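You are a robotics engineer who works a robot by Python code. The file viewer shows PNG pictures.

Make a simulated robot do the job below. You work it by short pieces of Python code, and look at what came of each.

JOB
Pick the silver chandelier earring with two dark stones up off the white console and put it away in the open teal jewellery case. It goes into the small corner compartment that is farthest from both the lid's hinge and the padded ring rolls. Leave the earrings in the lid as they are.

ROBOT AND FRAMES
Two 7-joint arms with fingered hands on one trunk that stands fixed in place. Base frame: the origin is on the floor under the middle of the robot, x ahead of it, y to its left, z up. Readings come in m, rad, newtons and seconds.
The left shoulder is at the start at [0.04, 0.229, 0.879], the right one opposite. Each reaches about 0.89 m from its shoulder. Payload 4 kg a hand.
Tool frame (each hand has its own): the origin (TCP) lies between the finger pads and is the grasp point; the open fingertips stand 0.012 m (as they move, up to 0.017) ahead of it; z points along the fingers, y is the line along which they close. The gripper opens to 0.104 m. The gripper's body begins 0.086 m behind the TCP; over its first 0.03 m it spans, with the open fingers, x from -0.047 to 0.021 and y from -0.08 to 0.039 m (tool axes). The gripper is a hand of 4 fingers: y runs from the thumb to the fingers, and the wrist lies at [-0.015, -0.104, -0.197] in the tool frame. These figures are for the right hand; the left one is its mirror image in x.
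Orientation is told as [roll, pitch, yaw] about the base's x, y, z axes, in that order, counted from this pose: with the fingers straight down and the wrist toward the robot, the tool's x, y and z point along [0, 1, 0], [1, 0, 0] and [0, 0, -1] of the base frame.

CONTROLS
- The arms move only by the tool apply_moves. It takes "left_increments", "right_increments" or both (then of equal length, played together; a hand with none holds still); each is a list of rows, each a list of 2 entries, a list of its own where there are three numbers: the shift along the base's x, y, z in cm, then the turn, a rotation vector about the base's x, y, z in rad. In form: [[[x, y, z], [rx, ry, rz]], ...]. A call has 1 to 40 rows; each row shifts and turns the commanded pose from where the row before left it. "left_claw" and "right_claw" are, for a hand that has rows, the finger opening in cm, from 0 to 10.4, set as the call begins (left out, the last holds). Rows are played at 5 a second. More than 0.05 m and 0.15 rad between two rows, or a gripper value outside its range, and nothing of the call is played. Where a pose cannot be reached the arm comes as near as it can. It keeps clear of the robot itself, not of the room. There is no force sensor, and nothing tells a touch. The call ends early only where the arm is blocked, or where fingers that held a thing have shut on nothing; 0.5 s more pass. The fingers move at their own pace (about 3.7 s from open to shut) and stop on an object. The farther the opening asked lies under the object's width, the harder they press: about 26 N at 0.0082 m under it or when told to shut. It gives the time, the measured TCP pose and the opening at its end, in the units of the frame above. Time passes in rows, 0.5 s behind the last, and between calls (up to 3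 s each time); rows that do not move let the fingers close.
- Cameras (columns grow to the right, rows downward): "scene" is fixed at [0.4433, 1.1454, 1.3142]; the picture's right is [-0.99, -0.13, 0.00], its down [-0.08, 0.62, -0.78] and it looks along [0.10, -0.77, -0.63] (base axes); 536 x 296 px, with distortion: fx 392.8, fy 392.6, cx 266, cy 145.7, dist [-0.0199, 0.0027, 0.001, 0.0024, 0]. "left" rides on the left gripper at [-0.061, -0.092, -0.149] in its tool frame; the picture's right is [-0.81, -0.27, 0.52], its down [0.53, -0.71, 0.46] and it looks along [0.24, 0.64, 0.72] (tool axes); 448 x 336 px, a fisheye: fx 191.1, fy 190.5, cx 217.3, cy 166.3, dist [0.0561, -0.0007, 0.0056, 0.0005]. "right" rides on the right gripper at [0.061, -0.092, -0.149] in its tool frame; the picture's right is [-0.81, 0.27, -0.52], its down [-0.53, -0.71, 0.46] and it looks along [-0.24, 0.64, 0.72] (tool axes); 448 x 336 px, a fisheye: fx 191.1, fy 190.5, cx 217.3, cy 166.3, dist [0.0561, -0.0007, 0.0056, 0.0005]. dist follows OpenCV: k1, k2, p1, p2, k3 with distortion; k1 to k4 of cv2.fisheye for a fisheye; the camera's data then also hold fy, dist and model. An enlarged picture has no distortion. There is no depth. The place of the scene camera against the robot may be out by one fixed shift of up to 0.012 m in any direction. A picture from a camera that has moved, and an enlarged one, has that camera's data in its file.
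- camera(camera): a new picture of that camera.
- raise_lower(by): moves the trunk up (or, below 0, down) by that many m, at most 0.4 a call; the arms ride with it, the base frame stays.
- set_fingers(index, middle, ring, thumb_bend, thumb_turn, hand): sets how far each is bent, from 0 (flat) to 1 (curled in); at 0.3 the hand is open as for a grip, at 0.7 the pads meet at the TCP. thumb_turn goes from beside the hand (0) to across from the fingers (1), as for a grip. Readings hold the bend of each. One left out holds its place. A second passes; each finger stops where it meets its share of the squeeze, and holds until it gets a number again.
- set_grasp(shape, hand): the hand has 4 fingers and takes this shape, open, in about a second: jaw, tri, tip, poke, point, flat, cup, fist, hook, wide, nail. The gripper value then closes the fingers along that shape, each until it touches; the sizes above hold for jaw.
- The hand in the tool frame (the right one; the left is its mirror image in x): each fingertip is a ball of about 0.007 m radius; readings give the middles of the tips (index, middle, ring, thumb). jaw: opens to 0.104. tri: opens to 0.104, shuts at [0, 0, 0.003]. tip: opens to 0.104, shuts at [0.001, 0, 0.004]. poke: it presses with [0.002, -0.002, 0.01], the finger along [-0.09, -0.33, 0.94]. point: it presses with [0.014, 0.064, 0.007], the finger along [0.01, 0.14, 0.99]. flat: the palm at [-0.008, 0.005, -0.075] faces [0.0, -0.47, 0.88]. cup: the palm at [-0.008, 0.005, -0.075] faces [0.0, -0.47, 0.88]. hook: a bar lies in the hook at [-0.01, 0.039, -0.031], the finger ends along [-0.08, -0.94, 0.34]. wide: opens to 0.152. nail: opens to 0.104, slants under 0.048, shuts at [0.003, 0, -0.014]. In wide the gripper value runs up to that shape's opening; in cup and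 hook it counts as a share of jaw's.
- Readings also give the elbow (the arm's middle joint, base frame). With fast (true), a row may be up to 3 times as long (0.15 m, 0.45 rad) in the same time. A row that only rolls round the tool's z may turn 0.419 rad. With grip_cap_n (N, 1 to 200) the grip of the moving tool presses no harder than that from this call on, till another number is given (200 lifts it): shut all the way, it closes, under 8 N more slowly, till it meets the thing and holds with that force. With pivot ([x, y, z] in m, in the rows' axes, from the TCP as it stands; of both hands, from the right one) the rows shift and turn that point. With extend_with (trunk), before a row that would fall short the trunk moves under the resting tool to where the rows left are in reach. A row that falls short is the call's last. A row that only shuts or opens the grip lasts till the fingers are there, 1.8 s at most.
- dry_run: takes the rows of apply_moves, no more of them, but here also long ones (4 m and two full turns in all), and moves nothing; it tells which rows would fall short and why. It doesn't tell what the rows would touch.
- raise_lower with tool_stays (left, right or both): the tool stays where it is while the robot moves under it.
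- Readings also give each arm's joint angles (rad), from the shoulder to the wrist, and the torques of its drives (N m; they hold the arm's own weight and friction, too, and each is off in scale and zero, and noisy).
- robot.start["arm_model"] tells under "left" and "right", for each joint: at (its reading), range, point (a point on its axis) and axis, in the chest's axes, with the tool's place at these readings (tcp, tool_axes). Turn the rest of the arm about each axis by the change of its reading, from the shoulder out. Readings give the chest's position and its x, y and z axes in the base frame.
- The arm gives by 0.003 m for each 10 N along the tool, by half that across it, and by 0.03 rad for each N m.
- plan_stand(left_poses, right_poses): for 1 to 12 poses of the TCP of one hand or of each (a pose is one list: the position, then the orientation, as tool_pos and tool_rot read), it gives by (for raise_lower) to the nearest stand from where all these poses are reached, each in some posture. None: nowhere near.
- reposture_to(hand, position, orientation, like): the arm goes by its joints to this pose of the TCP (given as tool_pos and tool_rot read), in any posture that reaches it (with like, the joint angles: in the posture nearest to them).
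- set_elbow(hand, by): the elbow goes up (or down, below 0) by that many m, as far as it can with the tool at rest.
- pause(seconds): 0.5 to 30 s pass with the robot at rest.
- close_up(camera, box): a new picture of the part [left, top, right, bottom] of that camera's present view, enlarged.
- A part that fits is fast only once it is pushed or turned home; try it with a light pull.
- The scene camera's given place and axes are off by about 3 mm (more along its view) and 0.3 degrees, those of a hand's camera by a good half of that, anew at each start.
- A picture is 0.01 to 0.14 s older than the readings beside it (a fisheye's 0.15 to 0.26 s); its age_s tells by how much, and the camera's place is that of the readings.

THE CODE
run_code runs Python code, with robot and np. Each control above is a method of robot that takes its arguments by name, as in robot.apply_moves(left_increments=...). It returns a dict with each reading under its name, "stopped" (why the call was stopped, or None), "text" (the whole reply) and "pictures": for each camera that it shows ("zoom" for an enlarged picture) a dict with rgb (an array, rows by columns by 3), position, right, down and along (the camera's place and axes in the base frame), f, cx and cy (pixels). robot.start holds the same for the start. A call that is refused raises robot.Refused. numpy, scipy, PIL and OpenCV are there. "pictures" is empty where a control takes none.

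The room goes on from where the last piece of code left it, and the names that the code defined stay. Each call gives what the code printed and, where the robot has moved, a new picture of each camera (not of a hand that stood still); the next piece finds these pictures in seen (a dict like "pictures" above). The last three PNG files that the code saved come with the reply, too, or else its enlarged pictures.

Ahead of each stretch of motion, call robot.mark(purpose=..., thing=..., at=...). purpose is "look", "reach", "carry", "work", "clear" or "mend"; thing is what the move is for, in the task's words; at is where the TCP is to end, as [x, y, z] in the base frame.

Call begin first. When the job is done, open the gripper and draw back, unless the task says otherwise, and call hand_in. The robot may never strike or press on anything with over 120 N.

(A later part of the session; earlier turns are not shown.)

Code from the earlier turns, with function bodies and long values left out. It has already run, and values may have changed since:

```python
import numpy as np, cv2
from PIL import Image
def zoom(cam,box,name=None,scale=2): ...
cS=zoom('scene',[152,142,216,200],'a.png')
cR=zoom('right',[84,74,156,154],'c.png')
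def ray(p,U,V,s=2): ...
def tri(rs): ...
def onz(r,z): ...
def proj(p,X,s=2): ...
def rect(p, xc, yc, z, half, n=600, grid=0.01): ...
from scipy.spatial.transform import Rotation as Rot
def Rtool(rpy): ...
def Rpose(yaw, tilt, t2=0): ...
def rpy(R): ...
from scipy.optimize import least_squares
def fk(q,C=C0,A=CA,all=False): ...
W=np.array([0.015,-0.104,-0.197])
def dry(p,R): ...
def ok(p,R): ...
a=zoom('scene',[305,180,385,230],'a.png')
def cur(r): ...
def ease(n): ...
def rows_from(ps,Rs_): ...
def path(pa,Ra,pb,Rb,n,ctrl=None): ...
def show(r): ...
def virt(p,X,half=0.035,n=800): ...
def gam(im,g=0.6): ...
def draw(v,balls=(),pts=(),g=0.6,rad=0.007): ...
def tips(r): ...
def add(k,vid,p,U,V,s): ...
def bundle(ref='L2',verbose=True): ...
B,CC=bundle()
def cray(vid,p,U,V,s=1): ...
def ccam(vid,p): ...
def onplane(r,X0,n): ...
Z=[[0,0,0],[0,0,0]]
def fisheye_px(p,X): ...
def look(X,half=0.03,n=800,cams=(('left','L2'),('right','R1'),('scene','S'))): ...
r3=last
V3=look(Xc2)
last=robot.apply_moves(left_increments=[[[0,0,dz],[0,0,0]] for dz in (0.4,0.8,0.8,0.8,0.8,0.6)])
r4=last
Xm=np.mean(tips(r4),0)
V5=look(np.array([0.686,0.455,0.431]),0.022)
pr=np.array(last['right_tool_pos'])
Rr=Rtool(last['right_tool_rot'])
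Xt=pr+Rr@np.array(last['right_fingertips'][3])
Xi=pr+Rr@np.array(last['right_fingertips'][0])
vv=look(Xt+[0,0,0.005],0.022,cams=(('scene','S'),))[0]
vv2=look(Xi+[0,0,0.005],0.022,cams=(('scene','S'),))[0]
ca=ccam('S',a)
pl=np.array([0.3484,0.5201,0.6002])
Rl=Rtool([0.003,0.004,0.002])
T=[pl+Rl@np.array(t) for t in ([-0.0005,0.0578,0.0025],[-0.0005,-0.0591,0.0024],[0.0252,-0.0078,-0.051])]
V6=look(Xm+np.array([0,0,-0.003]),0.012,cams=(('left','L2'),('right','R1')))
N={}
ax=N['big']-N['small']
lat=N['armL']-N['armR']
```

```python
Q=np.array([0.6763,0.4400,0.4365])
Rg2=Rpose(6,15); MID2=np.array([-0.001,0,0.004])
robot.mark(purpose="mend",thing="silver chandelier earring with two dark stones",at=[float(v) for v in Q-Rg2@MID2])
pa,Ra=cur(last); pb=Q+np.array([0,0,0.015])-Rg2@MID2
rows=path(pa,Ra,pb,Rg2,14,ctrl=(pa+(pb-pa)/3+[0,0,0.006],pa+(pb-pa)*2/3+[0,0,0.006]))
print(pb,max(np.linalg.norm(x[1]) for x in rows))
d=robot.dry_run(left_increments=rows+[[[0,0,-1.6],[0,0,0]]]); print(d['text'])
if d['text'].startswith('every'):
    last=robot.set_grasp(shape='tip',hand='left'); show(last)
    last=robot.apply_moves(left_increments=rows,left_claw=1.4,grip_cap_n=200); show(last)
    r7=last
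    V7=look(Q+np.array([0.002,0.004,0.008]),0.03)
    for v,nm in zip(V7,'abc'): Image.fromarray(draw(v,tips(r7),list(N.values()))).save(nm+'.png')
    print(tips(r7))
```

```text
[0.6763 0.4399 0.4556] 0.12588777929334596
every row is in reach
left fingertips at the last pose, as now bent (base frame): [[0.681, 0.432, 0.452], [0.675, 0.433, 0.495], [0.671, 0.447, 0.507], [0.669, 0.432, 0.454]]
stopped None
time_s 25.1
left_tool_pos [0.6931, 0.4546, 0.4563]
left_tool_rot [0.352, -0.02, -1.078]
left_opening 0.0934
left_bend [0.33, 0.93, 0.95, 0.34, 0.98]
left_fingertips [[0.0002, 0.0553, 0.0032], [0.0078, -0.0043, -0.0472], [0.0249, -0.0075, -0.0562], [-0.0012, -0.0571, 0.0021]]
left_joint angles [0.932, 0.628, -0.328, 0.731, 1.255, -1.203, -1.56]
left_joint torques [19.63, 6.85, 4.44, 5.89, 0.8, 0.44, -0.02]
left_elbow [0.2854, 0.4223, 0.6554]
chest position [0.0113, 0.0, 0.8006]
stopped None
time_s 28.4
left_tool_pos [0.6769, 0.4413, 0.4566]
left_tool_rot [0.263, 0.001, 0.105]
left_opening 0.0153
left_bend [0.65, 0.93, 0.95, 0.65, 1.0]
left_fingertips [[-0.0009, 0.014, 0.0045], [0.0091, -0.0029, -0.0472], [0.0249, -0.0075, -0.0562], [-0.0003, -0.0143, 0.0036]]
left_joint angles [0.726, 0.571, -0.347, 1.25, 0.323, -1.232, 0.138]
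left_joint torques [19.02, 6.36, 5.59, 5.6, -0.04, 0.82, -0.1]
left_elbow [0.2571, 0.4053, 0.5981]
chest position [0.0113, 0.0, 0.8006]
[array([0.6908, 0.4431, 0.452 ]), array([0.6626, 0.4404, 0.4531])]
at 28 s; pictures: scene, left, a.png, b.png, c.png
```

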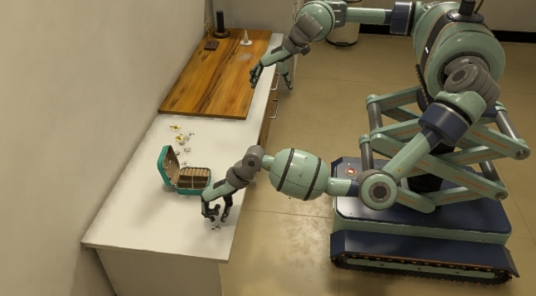

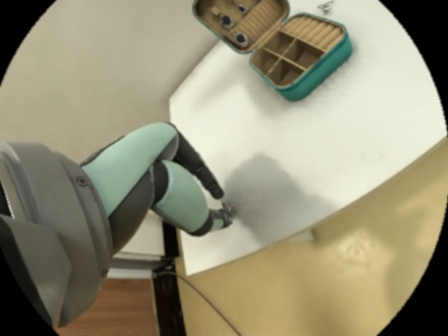

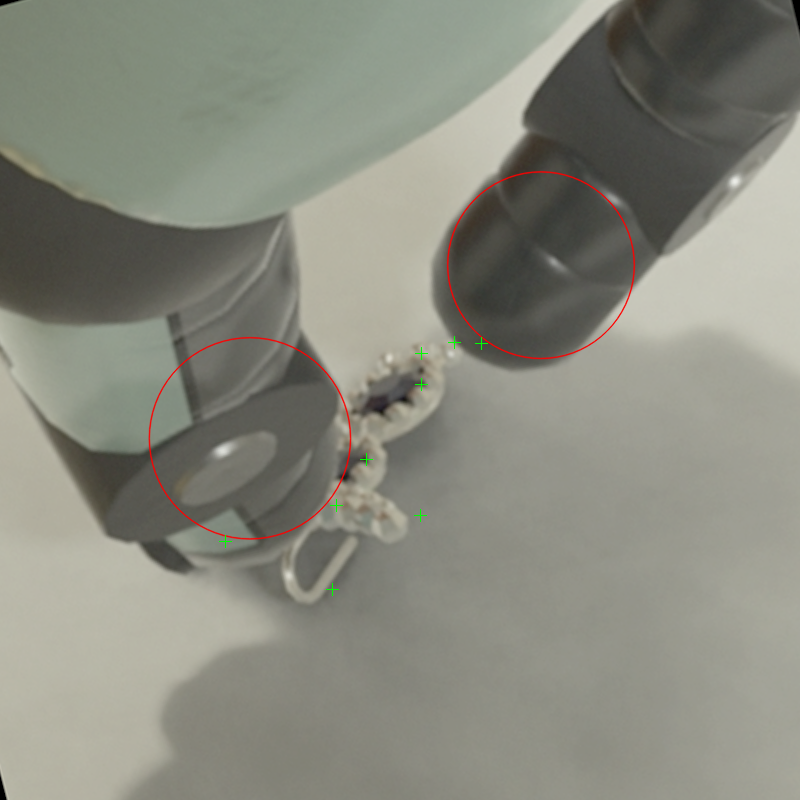

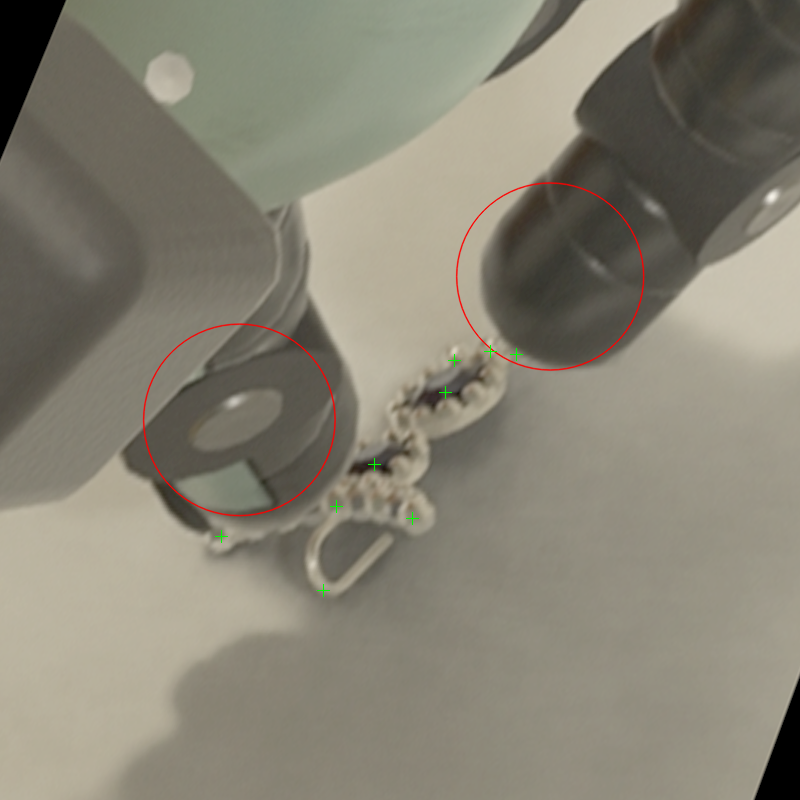

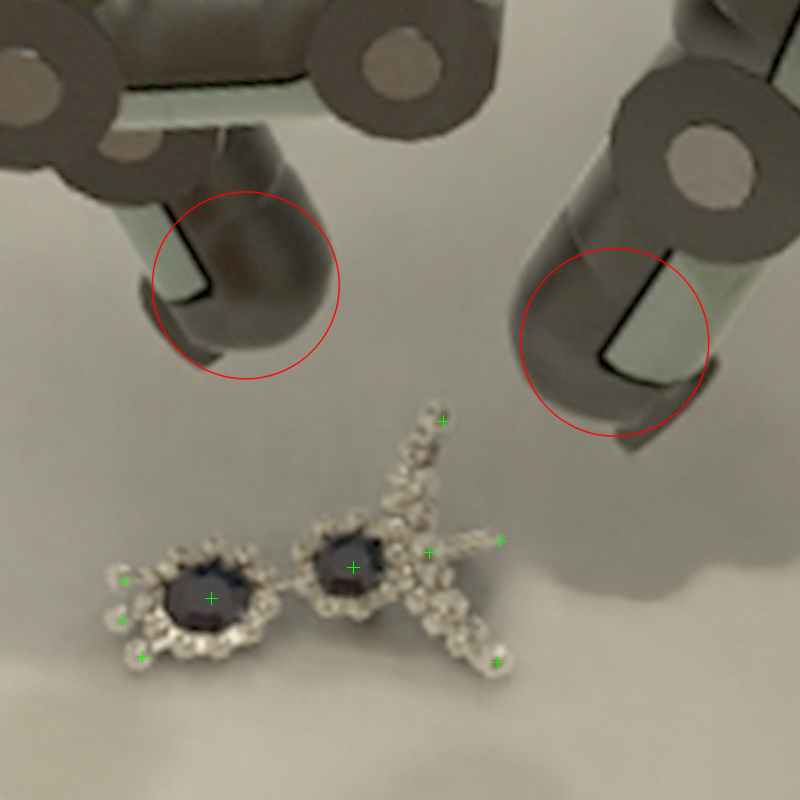

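```python
def T(o,V,pr=None):
    X,e=tri([ray(V[a_[0]],a_[1],a_[2],1) for a_ in o]); 
    if pr: print(pr,X,[np.linalg.norm(q).round(1) for q in e])
    return X
I7=T([(1,568,280),(2,245,262)],V7,'index'); T7=T([(1,262,425),(2,605,322)],V7,'thumb')
A7=T([(1,414,516),(2,435,415)],V7,'armR'); S7=T([(1,372,462),(2,350,565)],V7,'small'); B7=T([(1,446,385),(2,208,596)],V7,'big'); H7=T([(1,322,592),(2,497,540)],V7,'hook'); Vm7=T([(1,335,505),(2,426,552)],V7,'Vmid');AL7=T([(1,218,537),(2,497,660)],V7,'armL')
print('mid',(I7+T7)/2,'readings',np.mean(tips(r7),0),'dir',I7-T7)
Image.fromarray(np.hstack([draw(v,[I7,T7],[A7],rad=0.0068) for v in V7[1:]])).save('a.png')
k7=look(np.array([0.77,0.312,0.448]),0.04,cams=(('left','L2'),))[0]
Image.fromarray(draw(k7,[],[B[k] for k in ('cross','div_front','div_left','div_roll','roll_front')],g=0.8)).save('b.png')
```

```text
index [0.6914 0.4414 0.4526] [np.float64(0.0), np.float64(0.0)]
thumb [0.6638 0.439  0.4532] [np.float64(0.1), np.float64(0.1)]
armR [0.6769 0.439  0.4374] [np.float64(0.3), np.float64(0.3)]
small [0.6799 0.4505 0.4318] [np.float64(0.2), np.float64(0.2)]
big [0.6895 0.4559 0.4307] [np.float64(0.0), np.float64(0.0)]
hook [0.6708 0.4426 0.4292] [np.float64(0.2), np.float64(0.2)]
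Vmid [0.6749 0.4477 0.432 ] [np.float64(0.1), np.float64(0.1)]
armL [0.6674 0.4528 0.428 ] [np.float64(0.2), np.float64(0.2)]
mid [0.6776 0.4402 0.4529] readings [0.6767 0.4418 0.4525] dir [ 0.0276  0.0025 -0.0006]
at 28 s; pictures: a.png, b.png
```

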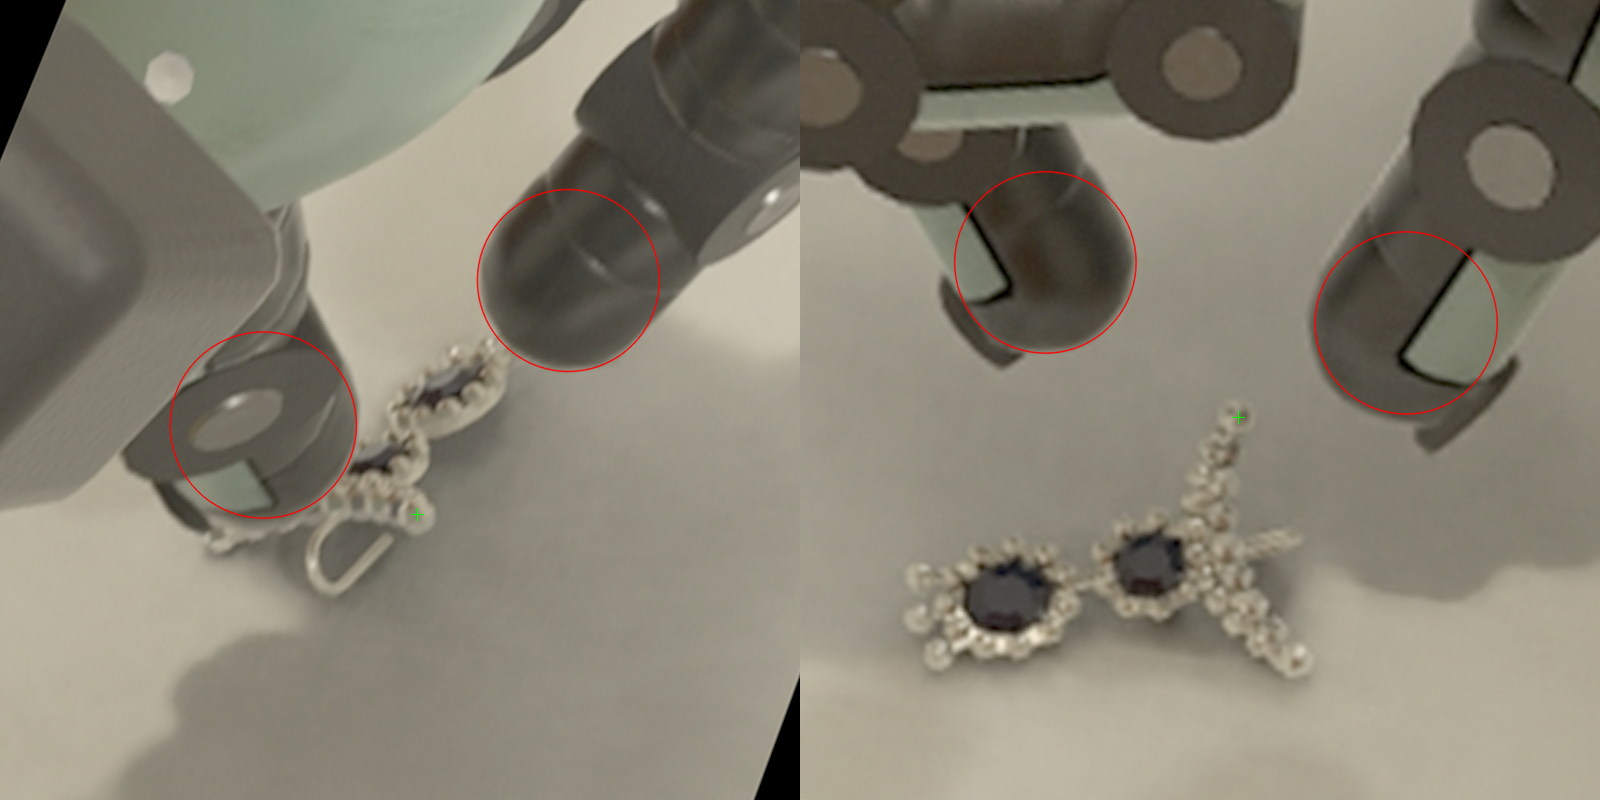

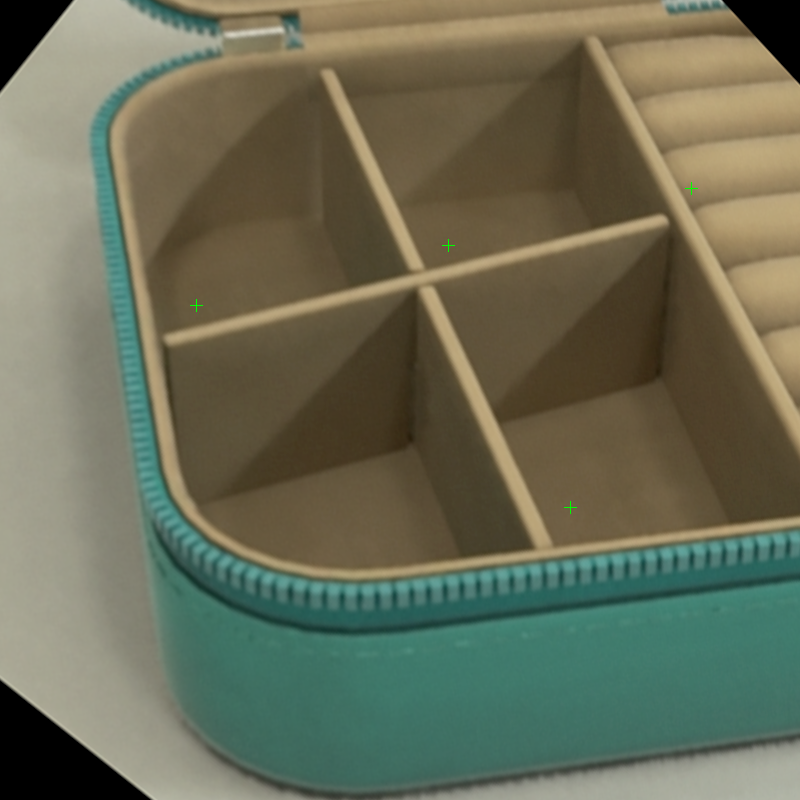

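```python
dl=np.array([-0.11,0.06,-1.62]); s=np.diff(ease(4))
last=robot.apply_moves(left_increments=[[list(map(float,dl*k)),[0,0,0]] for k in s]); show(last); r8=last
V8=look(Q+np.array([0.002,0.004,0.0]),0.025)
for v,nm in zip(V8,'abc'): Image.fromarray(draw(v,[I7+dl/100,T7+dl/100],[A7,(I7+T7)/2+dl/100],rad=0.0068)).save(nm+'.png')
```

```text
stopped None
time_s 29.6
left_tool_pos [0.6766, 0.4402, 0.4398]
left_tool_rot [0.265, 0.001, 0.103]
left_opening 0.0153
left_bend [0.65, 0.93, 0.95, 0.65, 1.0]
left_fingertips [[-0.0009, 0.014, 0.0045], [0.0091, -0.0029, -0.0472], [0.0249, -0.0075, -0.0562], [-0.0003, -0.0143, 0.0036]]
left_joint angles [0.709, 0.564, -0.349, 1.229, 0.314, -1.196, 0.141]
left_joint torques [18.01, 6.88, 5.82, 5.95, -0.01, 0.82, -0.02]
left_elbow [0.254, 0.4034, 0.5921]
chest position [0.0113, 0.0, 0.8006]
at 30 s; pictures: scene, left, a.png, b.png, c.png
```

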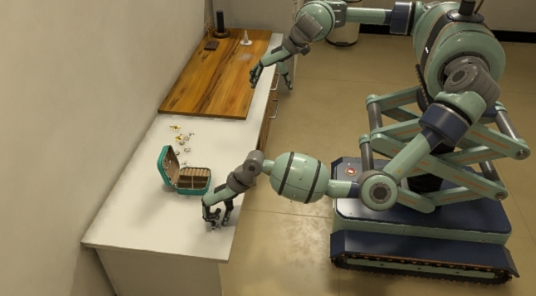

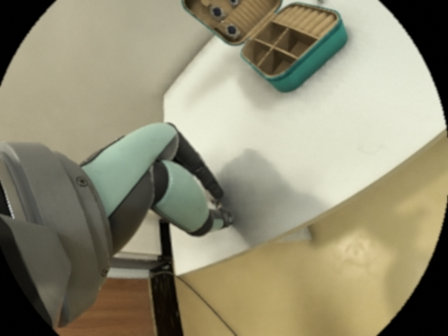

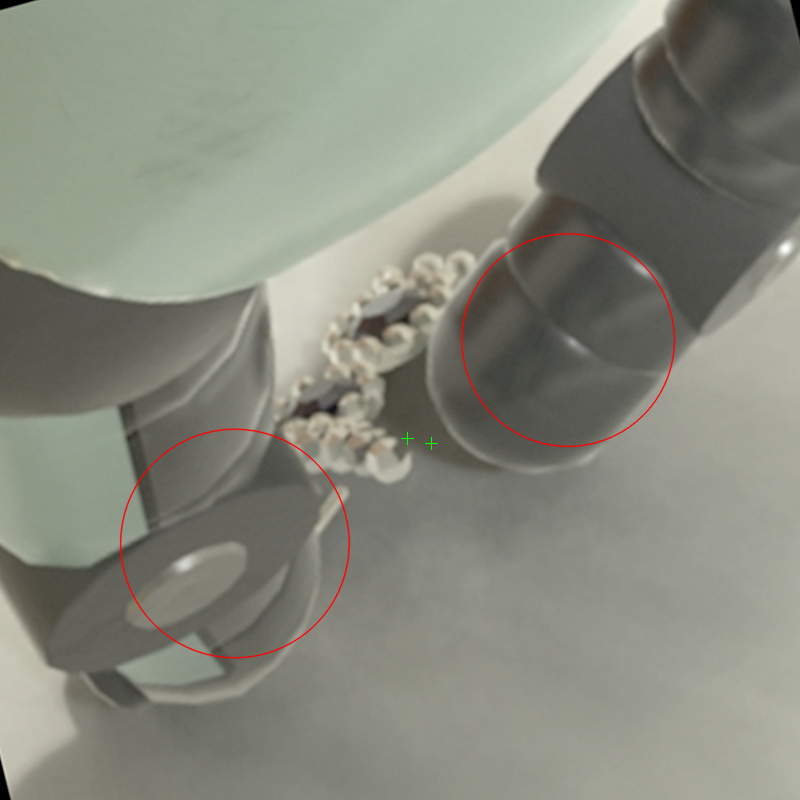

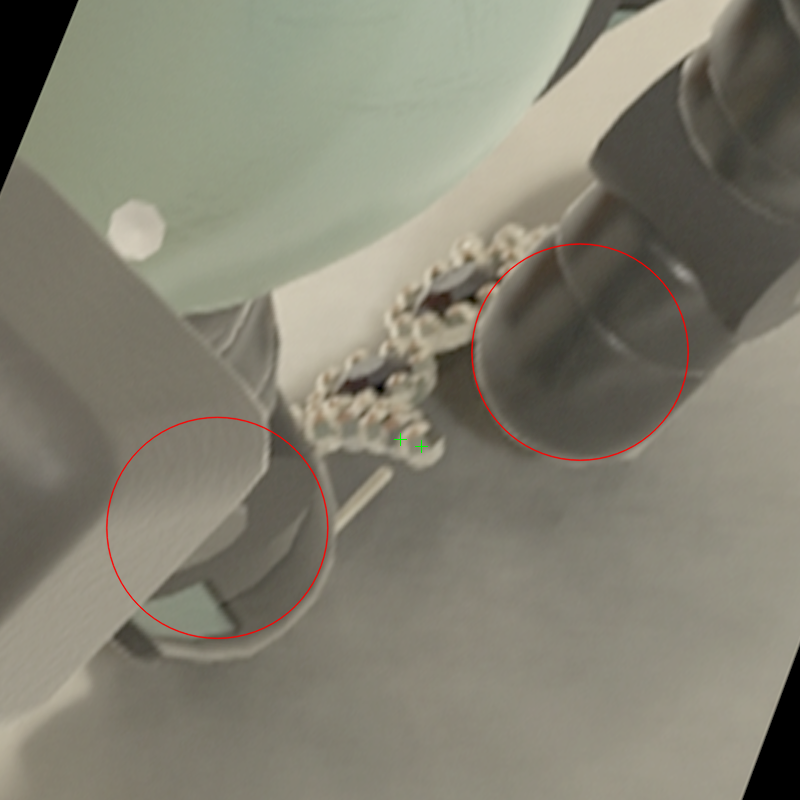

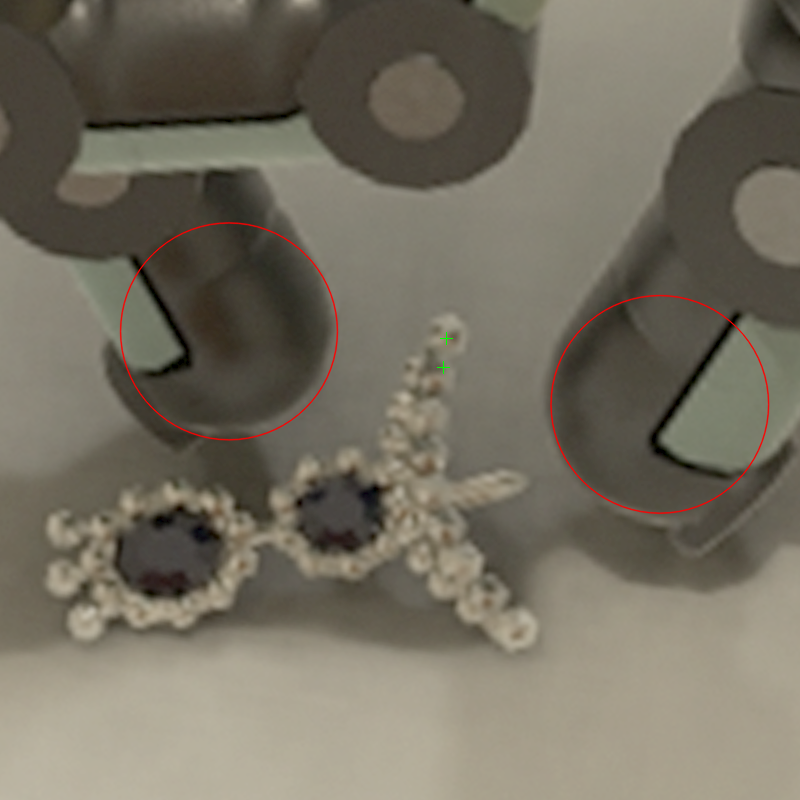

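```python
last=robot.apply_moves(left_increments=[Z],left_claw=0,grip_cap_n=5); show(last); r9=last
V9=look(Q+np.array([0.002,0.004,0.0]),0.025)
for v,nm in zip(V9,'abc'): Image.fromarray(draw(v,[],[A7,S7,B7,AL7])).save(nm+'.png')
```

```text
stopped None
time_s 31.1
left_tool_pos [0.6765, 0.4404, 0.4399]
left_tool_rot [0.265, 0.001, 0.103]
left_opening 0.0
left_bend [0.69, 0.96, 0.98, 0.7, 1.0]
left_fingertips [[-0.0009, 0.0066, 0.0035], [0.0094, -0.0036, -0.051], [0.0253, -0.0068, -0.0598], [0.0003, -0.007, 0.0034]]
left_joint angles [0.709, 0.564, -0.349, 1.229, 0.314, -1.196, 0.141]
left_joint torques [18.49, 6.81, 5.54, 5.61, -0.01, 0.65, -0.03]
left_elbow [0.254, 0.4034, 0.5921]
chest position [0.0112, 0.0, 0.8006]
at 31 s; pictures: scene, left, a.png, b.png, c.png
```

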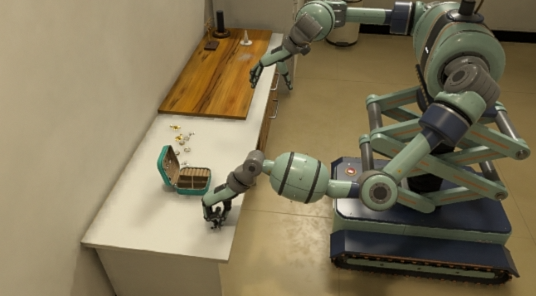

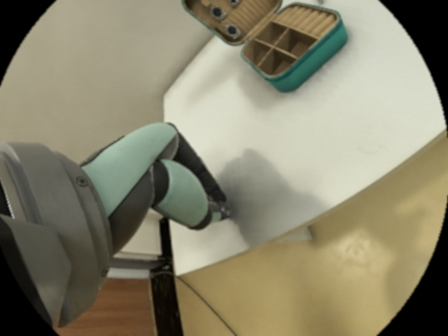

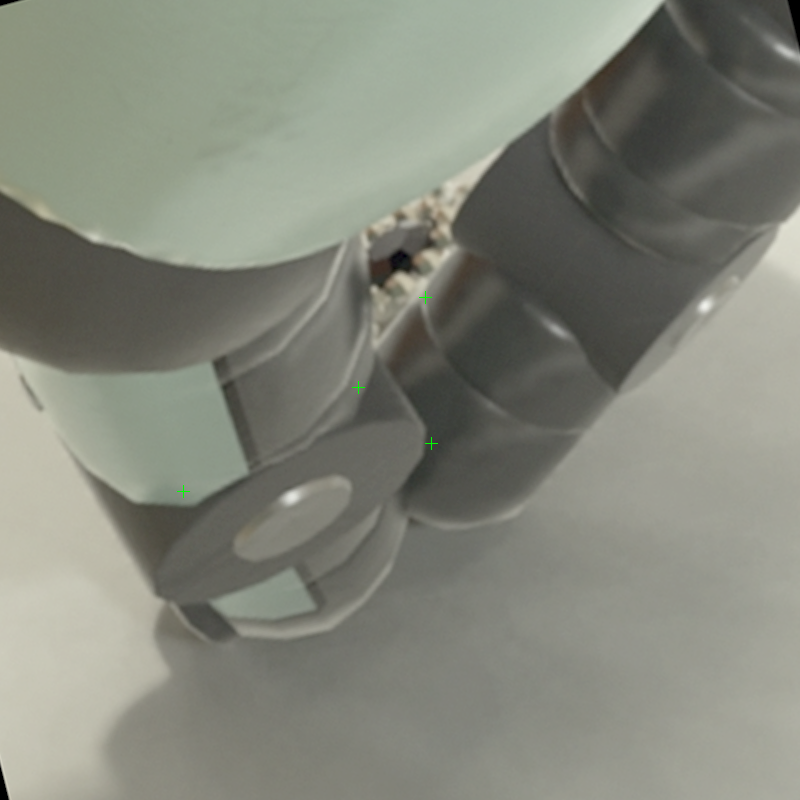

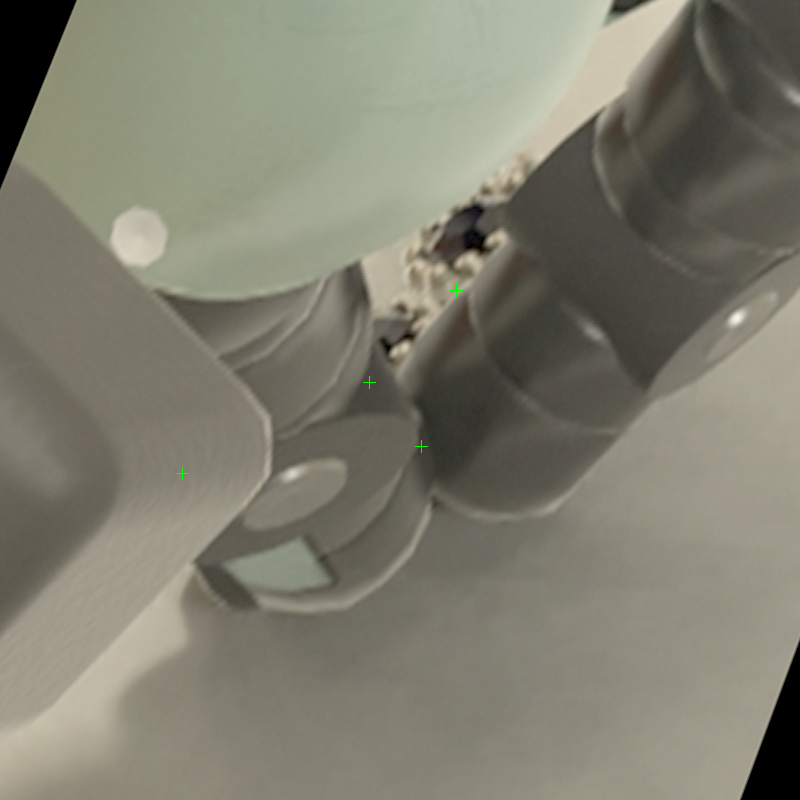

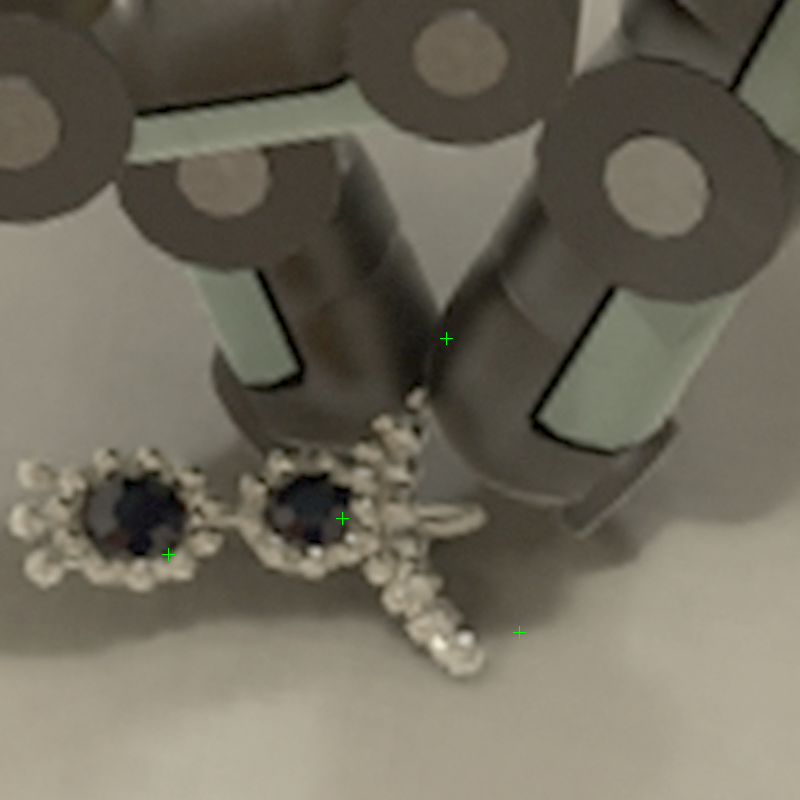

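```python
B9=T([(1,473,232),(2,135,518)],V9,'big'); S9=T([(1,400,335),(2,310,510)],V9,'small')
I9=T([(1,495,415),(2,338,342)],V9,'index'); T9=T([(1,315,495),(2,548,382)],V9,'thumb')
# rigid model of the earring (from the rolled pose)
MOD={'big':B7,'small':S7,'armL':AL7,'armR':A7,'Vmid':Vm7,'hook':H7,'beadL':N['beadL']+[0.0002,0.0001,0.0003],'beadM':N['beadM']+[0.0002,0.0001,0.0003],'beadR':N['beadR']+[0.0002,0.0001,0.0003]}
def fitpose(obs,V,t0=np.zeros(3),rv0=np.zeros(3)):
    def app(x): 
        Rm=Rot.from_rotvec(x[3:]).as_matrix(); return {k:Rm@(v-S7)+S7+x[:3] for k,v in MOD.items()}
    def res(x):
        Pn=app(x); return np.concatenate([proj(V[i],Pn[k],1)-np.array([U,Vv]) for k,i,U,Vv in obs])
    s=least_squares(res,np.r_[t0,rv0],x_scale=[.001]*3+[.1]*3); print('rms px',np.sqrt(np.mean(s.fun**2)),'x',s.x)
    return app(s.x),s.x
E9,x9=fitpose([('big',1,473,232),('big',2,135,518),('small',1,400,335),('small',2,310,510),('armL',2,460,652),('beadL',2,44,566),('beadM',2,28,520),('beadR',2,35,476),('hook',2,482,518)],V9)
for k,v in E9.items(): print(k,v)
print('mid',(I9+T9)/2)
vz=look((I9+T9)/2,0.012,cams=(('scene','S'),))[0]
Image.fromarray(draw(vz,[],[E9['armR'],(I9+T9)/2],g=0.5)).save('a.png')
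```

```text
big [0.6913 0.4567 0.4344] [np.float64(0.1), np.float64(0.1)]
small [0.6822 0.4516 0.4334] [np.float64(0.6), np.float64(0.6)]
index [0.6834 0.4404 0.4359] [np.float64(0.3), np.float64(0.3)]
thumb [0.6698 0.4396 0.4363] [np.float64(0.2), np.float64(0.2)]
rms px 5.354675712042152 x [ 0.0018  0.0011  0.0014  0.1474 -0.1702 -0.0483]
big [0.6915 0.4566 0.4346]
small [0.6817 0.4517 0.4332]
armL [0.6702 0.4552 0.4278]
armR [0.6774 0.4396 0.4365]
Vmid [0.6766 0.4491 0.4322]
hook [0.6729 0.4447 0.428 ]
beadL [0.6959 0.4615 0.4333]
beadM [0.6978 0.4595 0.4347]
beadR [0.6982 0.4566 0.4359]
mid [0.6766 0.44   0.4361]
at 31 s; pictures: a.png
```

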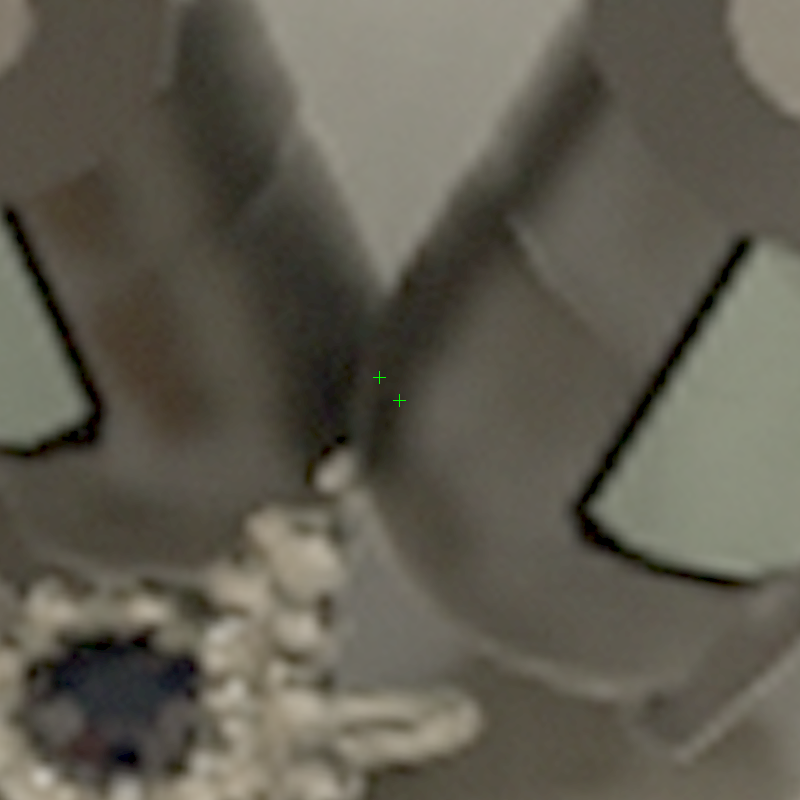

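```python
def refit(v,obs):
    def mk(x):
        q=dict(v); Rm=Rot.from_rotvec(x[3:]).as_matrix(); q['position']=v['position']+x[:3]
        for k in ('right','down','along'): q[k]=Rm@v[k]
        return q
    def res(x):
        q=mk(x); return np.r_[np.concatenate([(proj(q,X,1)-np.array([U,Vv]))/3 for X,U,Vv in obs]),x[:3]/0.003,x[3:]/0.006]
    s=least_squares(res,np.zeros(6),x_scale=0.001); print('refit',s.x,np.abs(s.fun[:-6]).max()*3); return mk(s.x)
k7c=refit(k7,[(B['cross'],422,277),(B['div_left'],168,341),(B['div_roll'],663,221),(B['div_hinge'],327,73),(B['roll_hinge'],592,42)])
o,d=ray(k7c,413,442,1); c=B['cross']+np.array([-0.001,0.001,0]); t=((c-o)[:2]@d[:2])/(d[:2]@d[:2]); print('floor',o+t*d)
cSc=ccam('S',cS); cRc=ccam('R0',cR)
Image.fromarray(np.hstack([rect(p,0.768,0.315,0.4545,0.035,grid=0.005) for p in (cSc,k7c,cRc)])).save('a.png')
Image.fromarray(np.hstack([rect(p,0.768,0.315,0.4305,0.035,grid=0.005) for p in (cSc,k7c,cRc)])).save('b.png')
```

```text
refit [ 0.0014 -0.0026  0.0023 -0.0013 -0.0027 -0.0012] 2.0425069387414396
floor [0.7895 0.3053 0.431 ]
at 31 s; pictures: a.png, b.png
```

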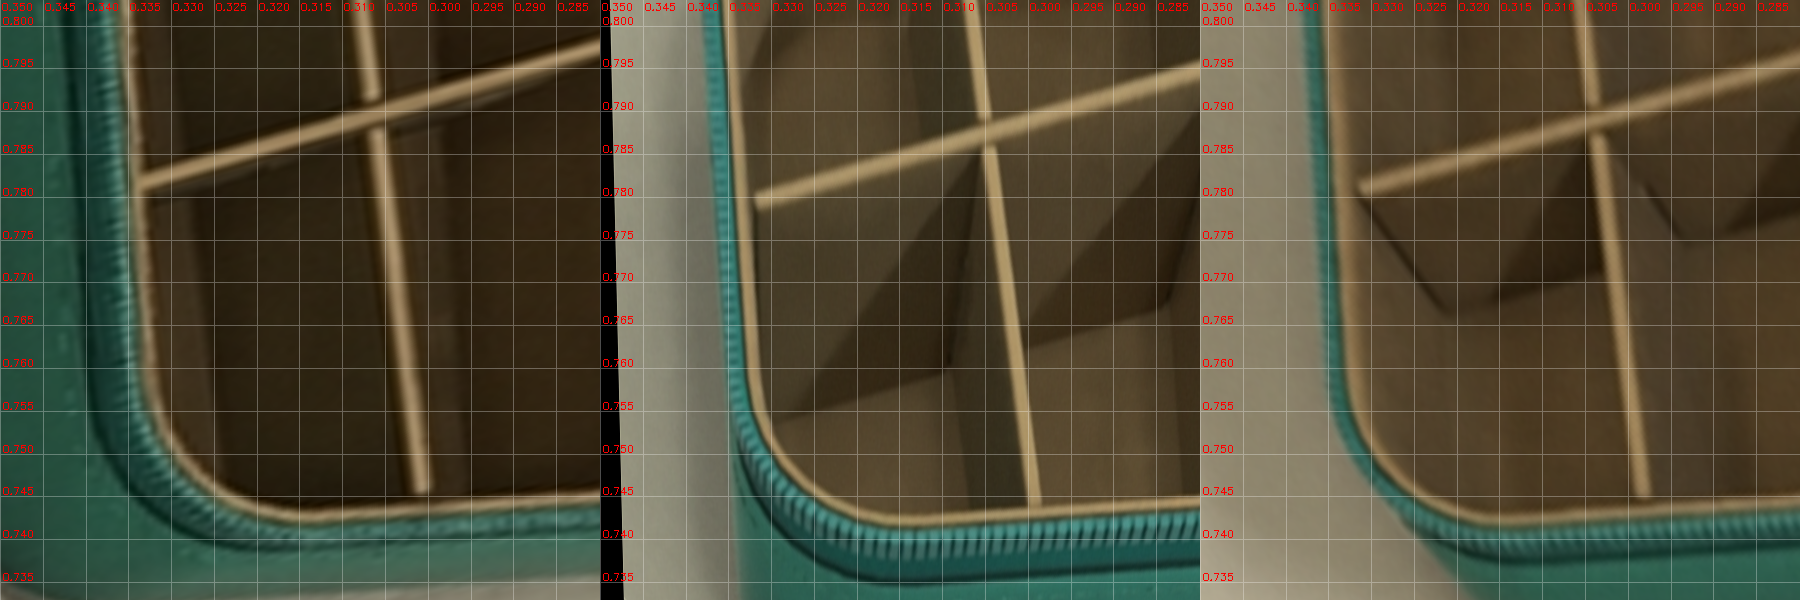

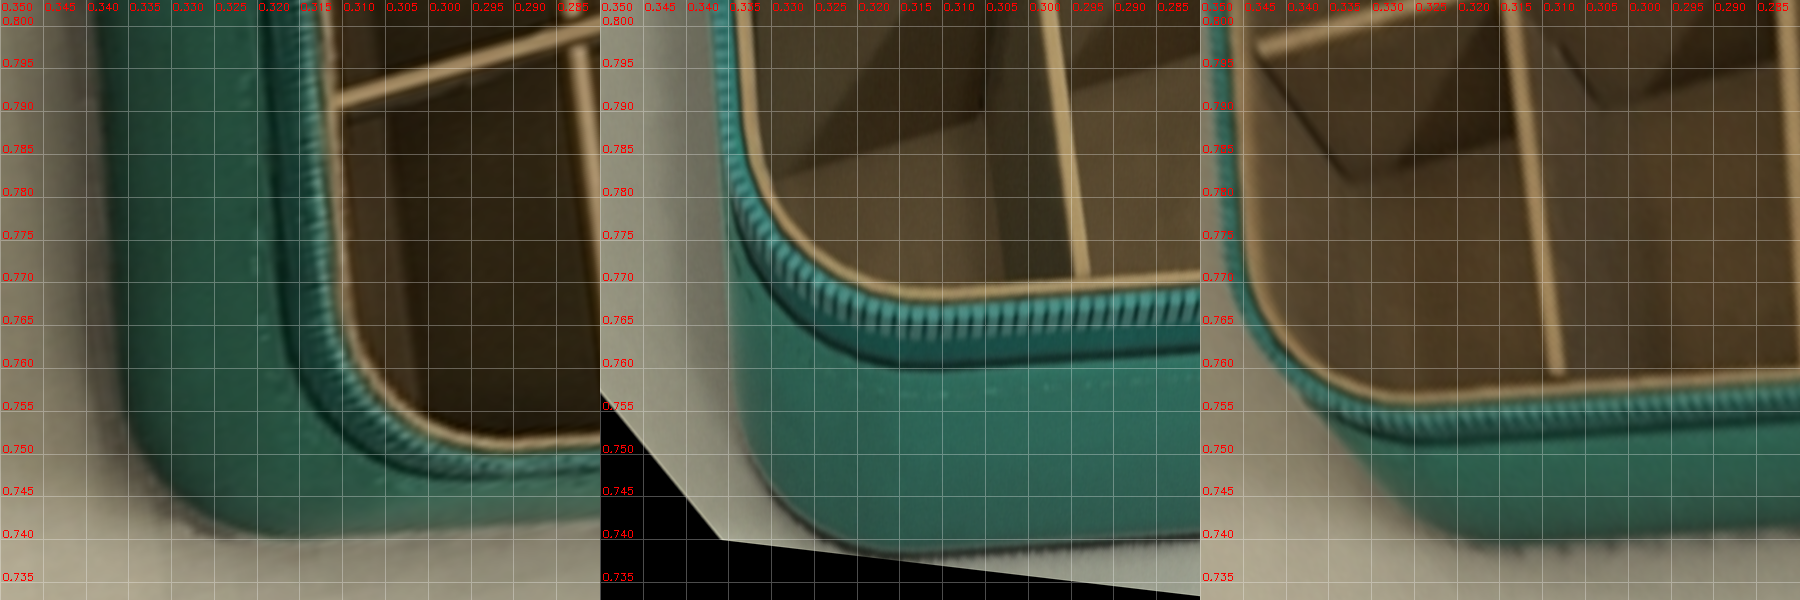

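```python
from scipy.optimize import minimize, differential_evolution
from scipy.spatial import cKDTree
p9,R9=cur(r9); M9=(I9+T9)/2
dip=R9.T@(onplane(ray(V9[2],224,176,1),M9+R9[:,0]*0.007,R9[:,0])-M9); ip=R9.T@(onplane(ray(V9[2],657,185,1),M9+R9[:,0]*0.008,R9[:,0])-M9)
print(dip,ip)
nl=[R9.T@(onplane(ray(V9[2],U,V,1),M9,R9[:,0])-M9) for U,V in ((214,385),(272,462),(678,445),(580,536))]; print(nl)
dip[0]=0; ip[0]=0
def handpts(op):
    S=[]
    for sg,ball,j,n0,n1,rb,rj in ((1,np.array([0,.0066,0]),dip,nl[0],nl[1],.0068,.0073),(-1,np.array([0,-.007,0]),ip,nl[2],nl[3],.0073,.0083)):
        o=np.array([0,sg*op/2,0])
        for t in np.linspace(0,1,6): S.append([*(ball+(j-ball)*t+o),rb])
        for xx in (-.004,.004): S.append([*(j+o+[xx,0,0]),rj])
        for t in np.linspace(0,1,4):
            for xx in (-.003,0,.003): S.append([*(n0+(n1-n0)*t+o+[xx,0,0]),0.0003])
    for xx in (0.012,0.03):
        for yy in (0.0,0.015,0.03): S.append([xx,yy,-0.034,0.009])
    return np.array(S)
HP=np.vstack([handpts(0),handpts(0.009)])
ET={k:R9.T@(v-M9) for k,v in E9.items()}
def earpts(ET):
    a_=ET['big']-ET['small'];a_/=np.linalg.norm(a_); l=ET['armL']-ET['armR']; l-=a_*(l@a_); l/=np.linalg.norm(l)
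    S=[[*ET[k],0.0014] for k in ET]
    for c,rr in (('big',.004),('small',.0032)):
        for th in np.arange(8)*np.pi/4: S.append([*(ET[c]+rr*(np.cos(th)*a_+np.sin(th)*l)),0.0017])
    return np.array(S)
EPt=earpts(ET)
poly=np.array([(0.7445,0.300),(0.7895,0.3053),(0.781,0.3325),(0.759,0.3315),(0.753,0.330),(0.748,0.3265),(0.745,0.322),(0.7435,0.315)])
def inside(XY):
    e=np.roll(poly,-1,0)-poly; n=np.stack([-e[:,1],e[:,0]],1); n/=np.linalg.norm(n,axis=1)[:,None]
    return ((XY[:,None,:]-poly[None])*n[None]).sum(-1).min(1)
WP=[]
def wall(a_,b_,top):
    a_,b_=np.array(a_),np.array(b_)
    for t in np.linspace(0,1,int(np.linalg.norm(b_-a_)/0.001)+2):
        for z in np.arange(top,0.43,-0.001): WP.append([*(a_+(b_-a_)*t),z])
outer=[(0.7465,0.26),(0.7435,0.315),(0.745,0.322),(0.748,0.3265),(0.753,0.330),(0.759,0.3315),(0.82,0.335)]
outer2=[(0.7425,0.26),(0.7395,0.3155),(0.7415,0.324),(0.745,0.3295),(0.7515,0.3335),(0.7585,0.3355),(0.82,0.339)]
for oo in (outer,outer2,(np.array(outer)+np.array(outer2))/2):
    for i in range(len(oo)-1): wall(oo[i],oo[i+1],0.4545)
for s_ in (-0.0008,0.0008):
    wall((0.7445,0.299+s_),(0.836,0.310+s_),0.4526); wall((0.7817+s_,0.3325),(0.7988+s_,0.2762),0.4528)
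tree=cKDTree(np.array(WP))
shr=np.array([0.052,0.229,0.797])
def evalp(x,pr=False):
    R=Rpose(*x[3:]); m=np.array(x[:3])
    H=m+HP[:,:3]@R.T; E=m+EPt[:,:3]@R.T
    ch=(tree.query(H)[0]-HP[:,3]).min(); ce=(inside(E[:,:2])-EPt[:,3]).min()
    com=m+R@(0.45*ET['big']+0.3*ET['small']+0.25*ET['Vmid']); low=(E[:,2]-EPt[:,3]).min()
    dist=np.linalg.norm(m+R@(W-[0,0,0.0035])-shr)
    if pr: print(np.round(x,4),'hand clr',round(ch,4),'ear clr',round(ce,4),'com z',com[2].round(4),'low',round(low,4),'reach',round(dist,3))
    return com[2]+20*max(0,0.002-ch)+20*max(0,0.003-ce)+5*max(0,dist-0.648)+20*max(0,0.433-low)
for bnd in ([(-40,40),(-30,30),(-5,20)],[(-80,60),(-45,45),(-10,35)],[(-30,20),(-15,15),(0,10)]):
    s=differential_evolution(evalp,[(0.74,0.79),(0.295,0.335),(0.44,0.475)]+bnd,seed=1,maxiter=250,popsize=20,tol=1e-5,polish=False); evalp(s.x,True)
```

```text
[ 0.007   0.0135 -0.0161] [ 0.008  -0.0137 -0.0216]
[array([-0.    ,  0.0147,  0.0046]), array([-0.    ,  0.0106,  0.0097]), array([ 0.    , -0.0151,  0.0031]), array([-0.    , -0.0093,  0.0113])]
[  0.7602   0.3103   0.4621  31.803  -29.9909  17.0803] hand clr 0.002 ear clr 0.003 com z 0.4494 low 0.4398 reach 0.648
[  0.761    0.3145   0.4594  32.395  -44.9669  16.8629] hand clr 0.002 ear clr 0.003 com z 0.4457 low 0.4356 reach 0.648
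[  0.7613   0.3076   0.4641  19.2225 -14.9996   9.9958] hand clr 0.002 ear clr 0.003 com z 0.4542 low 0.4471 reach 0.647
at 31 s; pictures: none, as the robot has not moved
```

```python
robot.mark(purpose="carry",thing="silver chandelier earring with two dark stones",at=[0.76,0.314,0.463])
last=robot.apply_moves(left_increments=[[[0,0,dz],[0,0,0]] for dz in (0.3,0.7,0.8,0.8,0.8,0.5)]); show(last); r10=last
p,R=cur(r10); dl10=p-p9
V10=look(Q+np.array([0.002,0.004,0.0])+dl10,0.028)
for v,nm in zip(V10,'abc'): Image.fromarray(draw(v,[],[X+dl10 for X in E9.values()])).save(nm+'.png')
```

```text
stopped None
time_s 32.6
left_tool_pos [0.6761, 0.4398, 0.4786]
left_tool_rot [0.263, 0.001, 0.103]
left_opening 0.0
left_bend [0.69, 0.99, 1.0, 0.7, 1.0]
left_fingertips [[-0.0009, 0.0066, 0.0035], [0.0101, -0.003, -0.0558], [0.0255, -0.0058, -0.064], [0.0003, -0.007, 0.0034]]
left_joint angles [0.745, 0.581, -0.339, 1.288, 0.333, -1.285, 0.129]
left_joint torques [18.43, 7.17, 6.01, 5.65, 0.07, 0.65, -0.11]
left_elbow [0.2628, 0.4083, 0.604]
chest position [0.0113, 0.0, 0.8006]
at 33 s; pictures: scene, left, a.png, b.png, c.png
```

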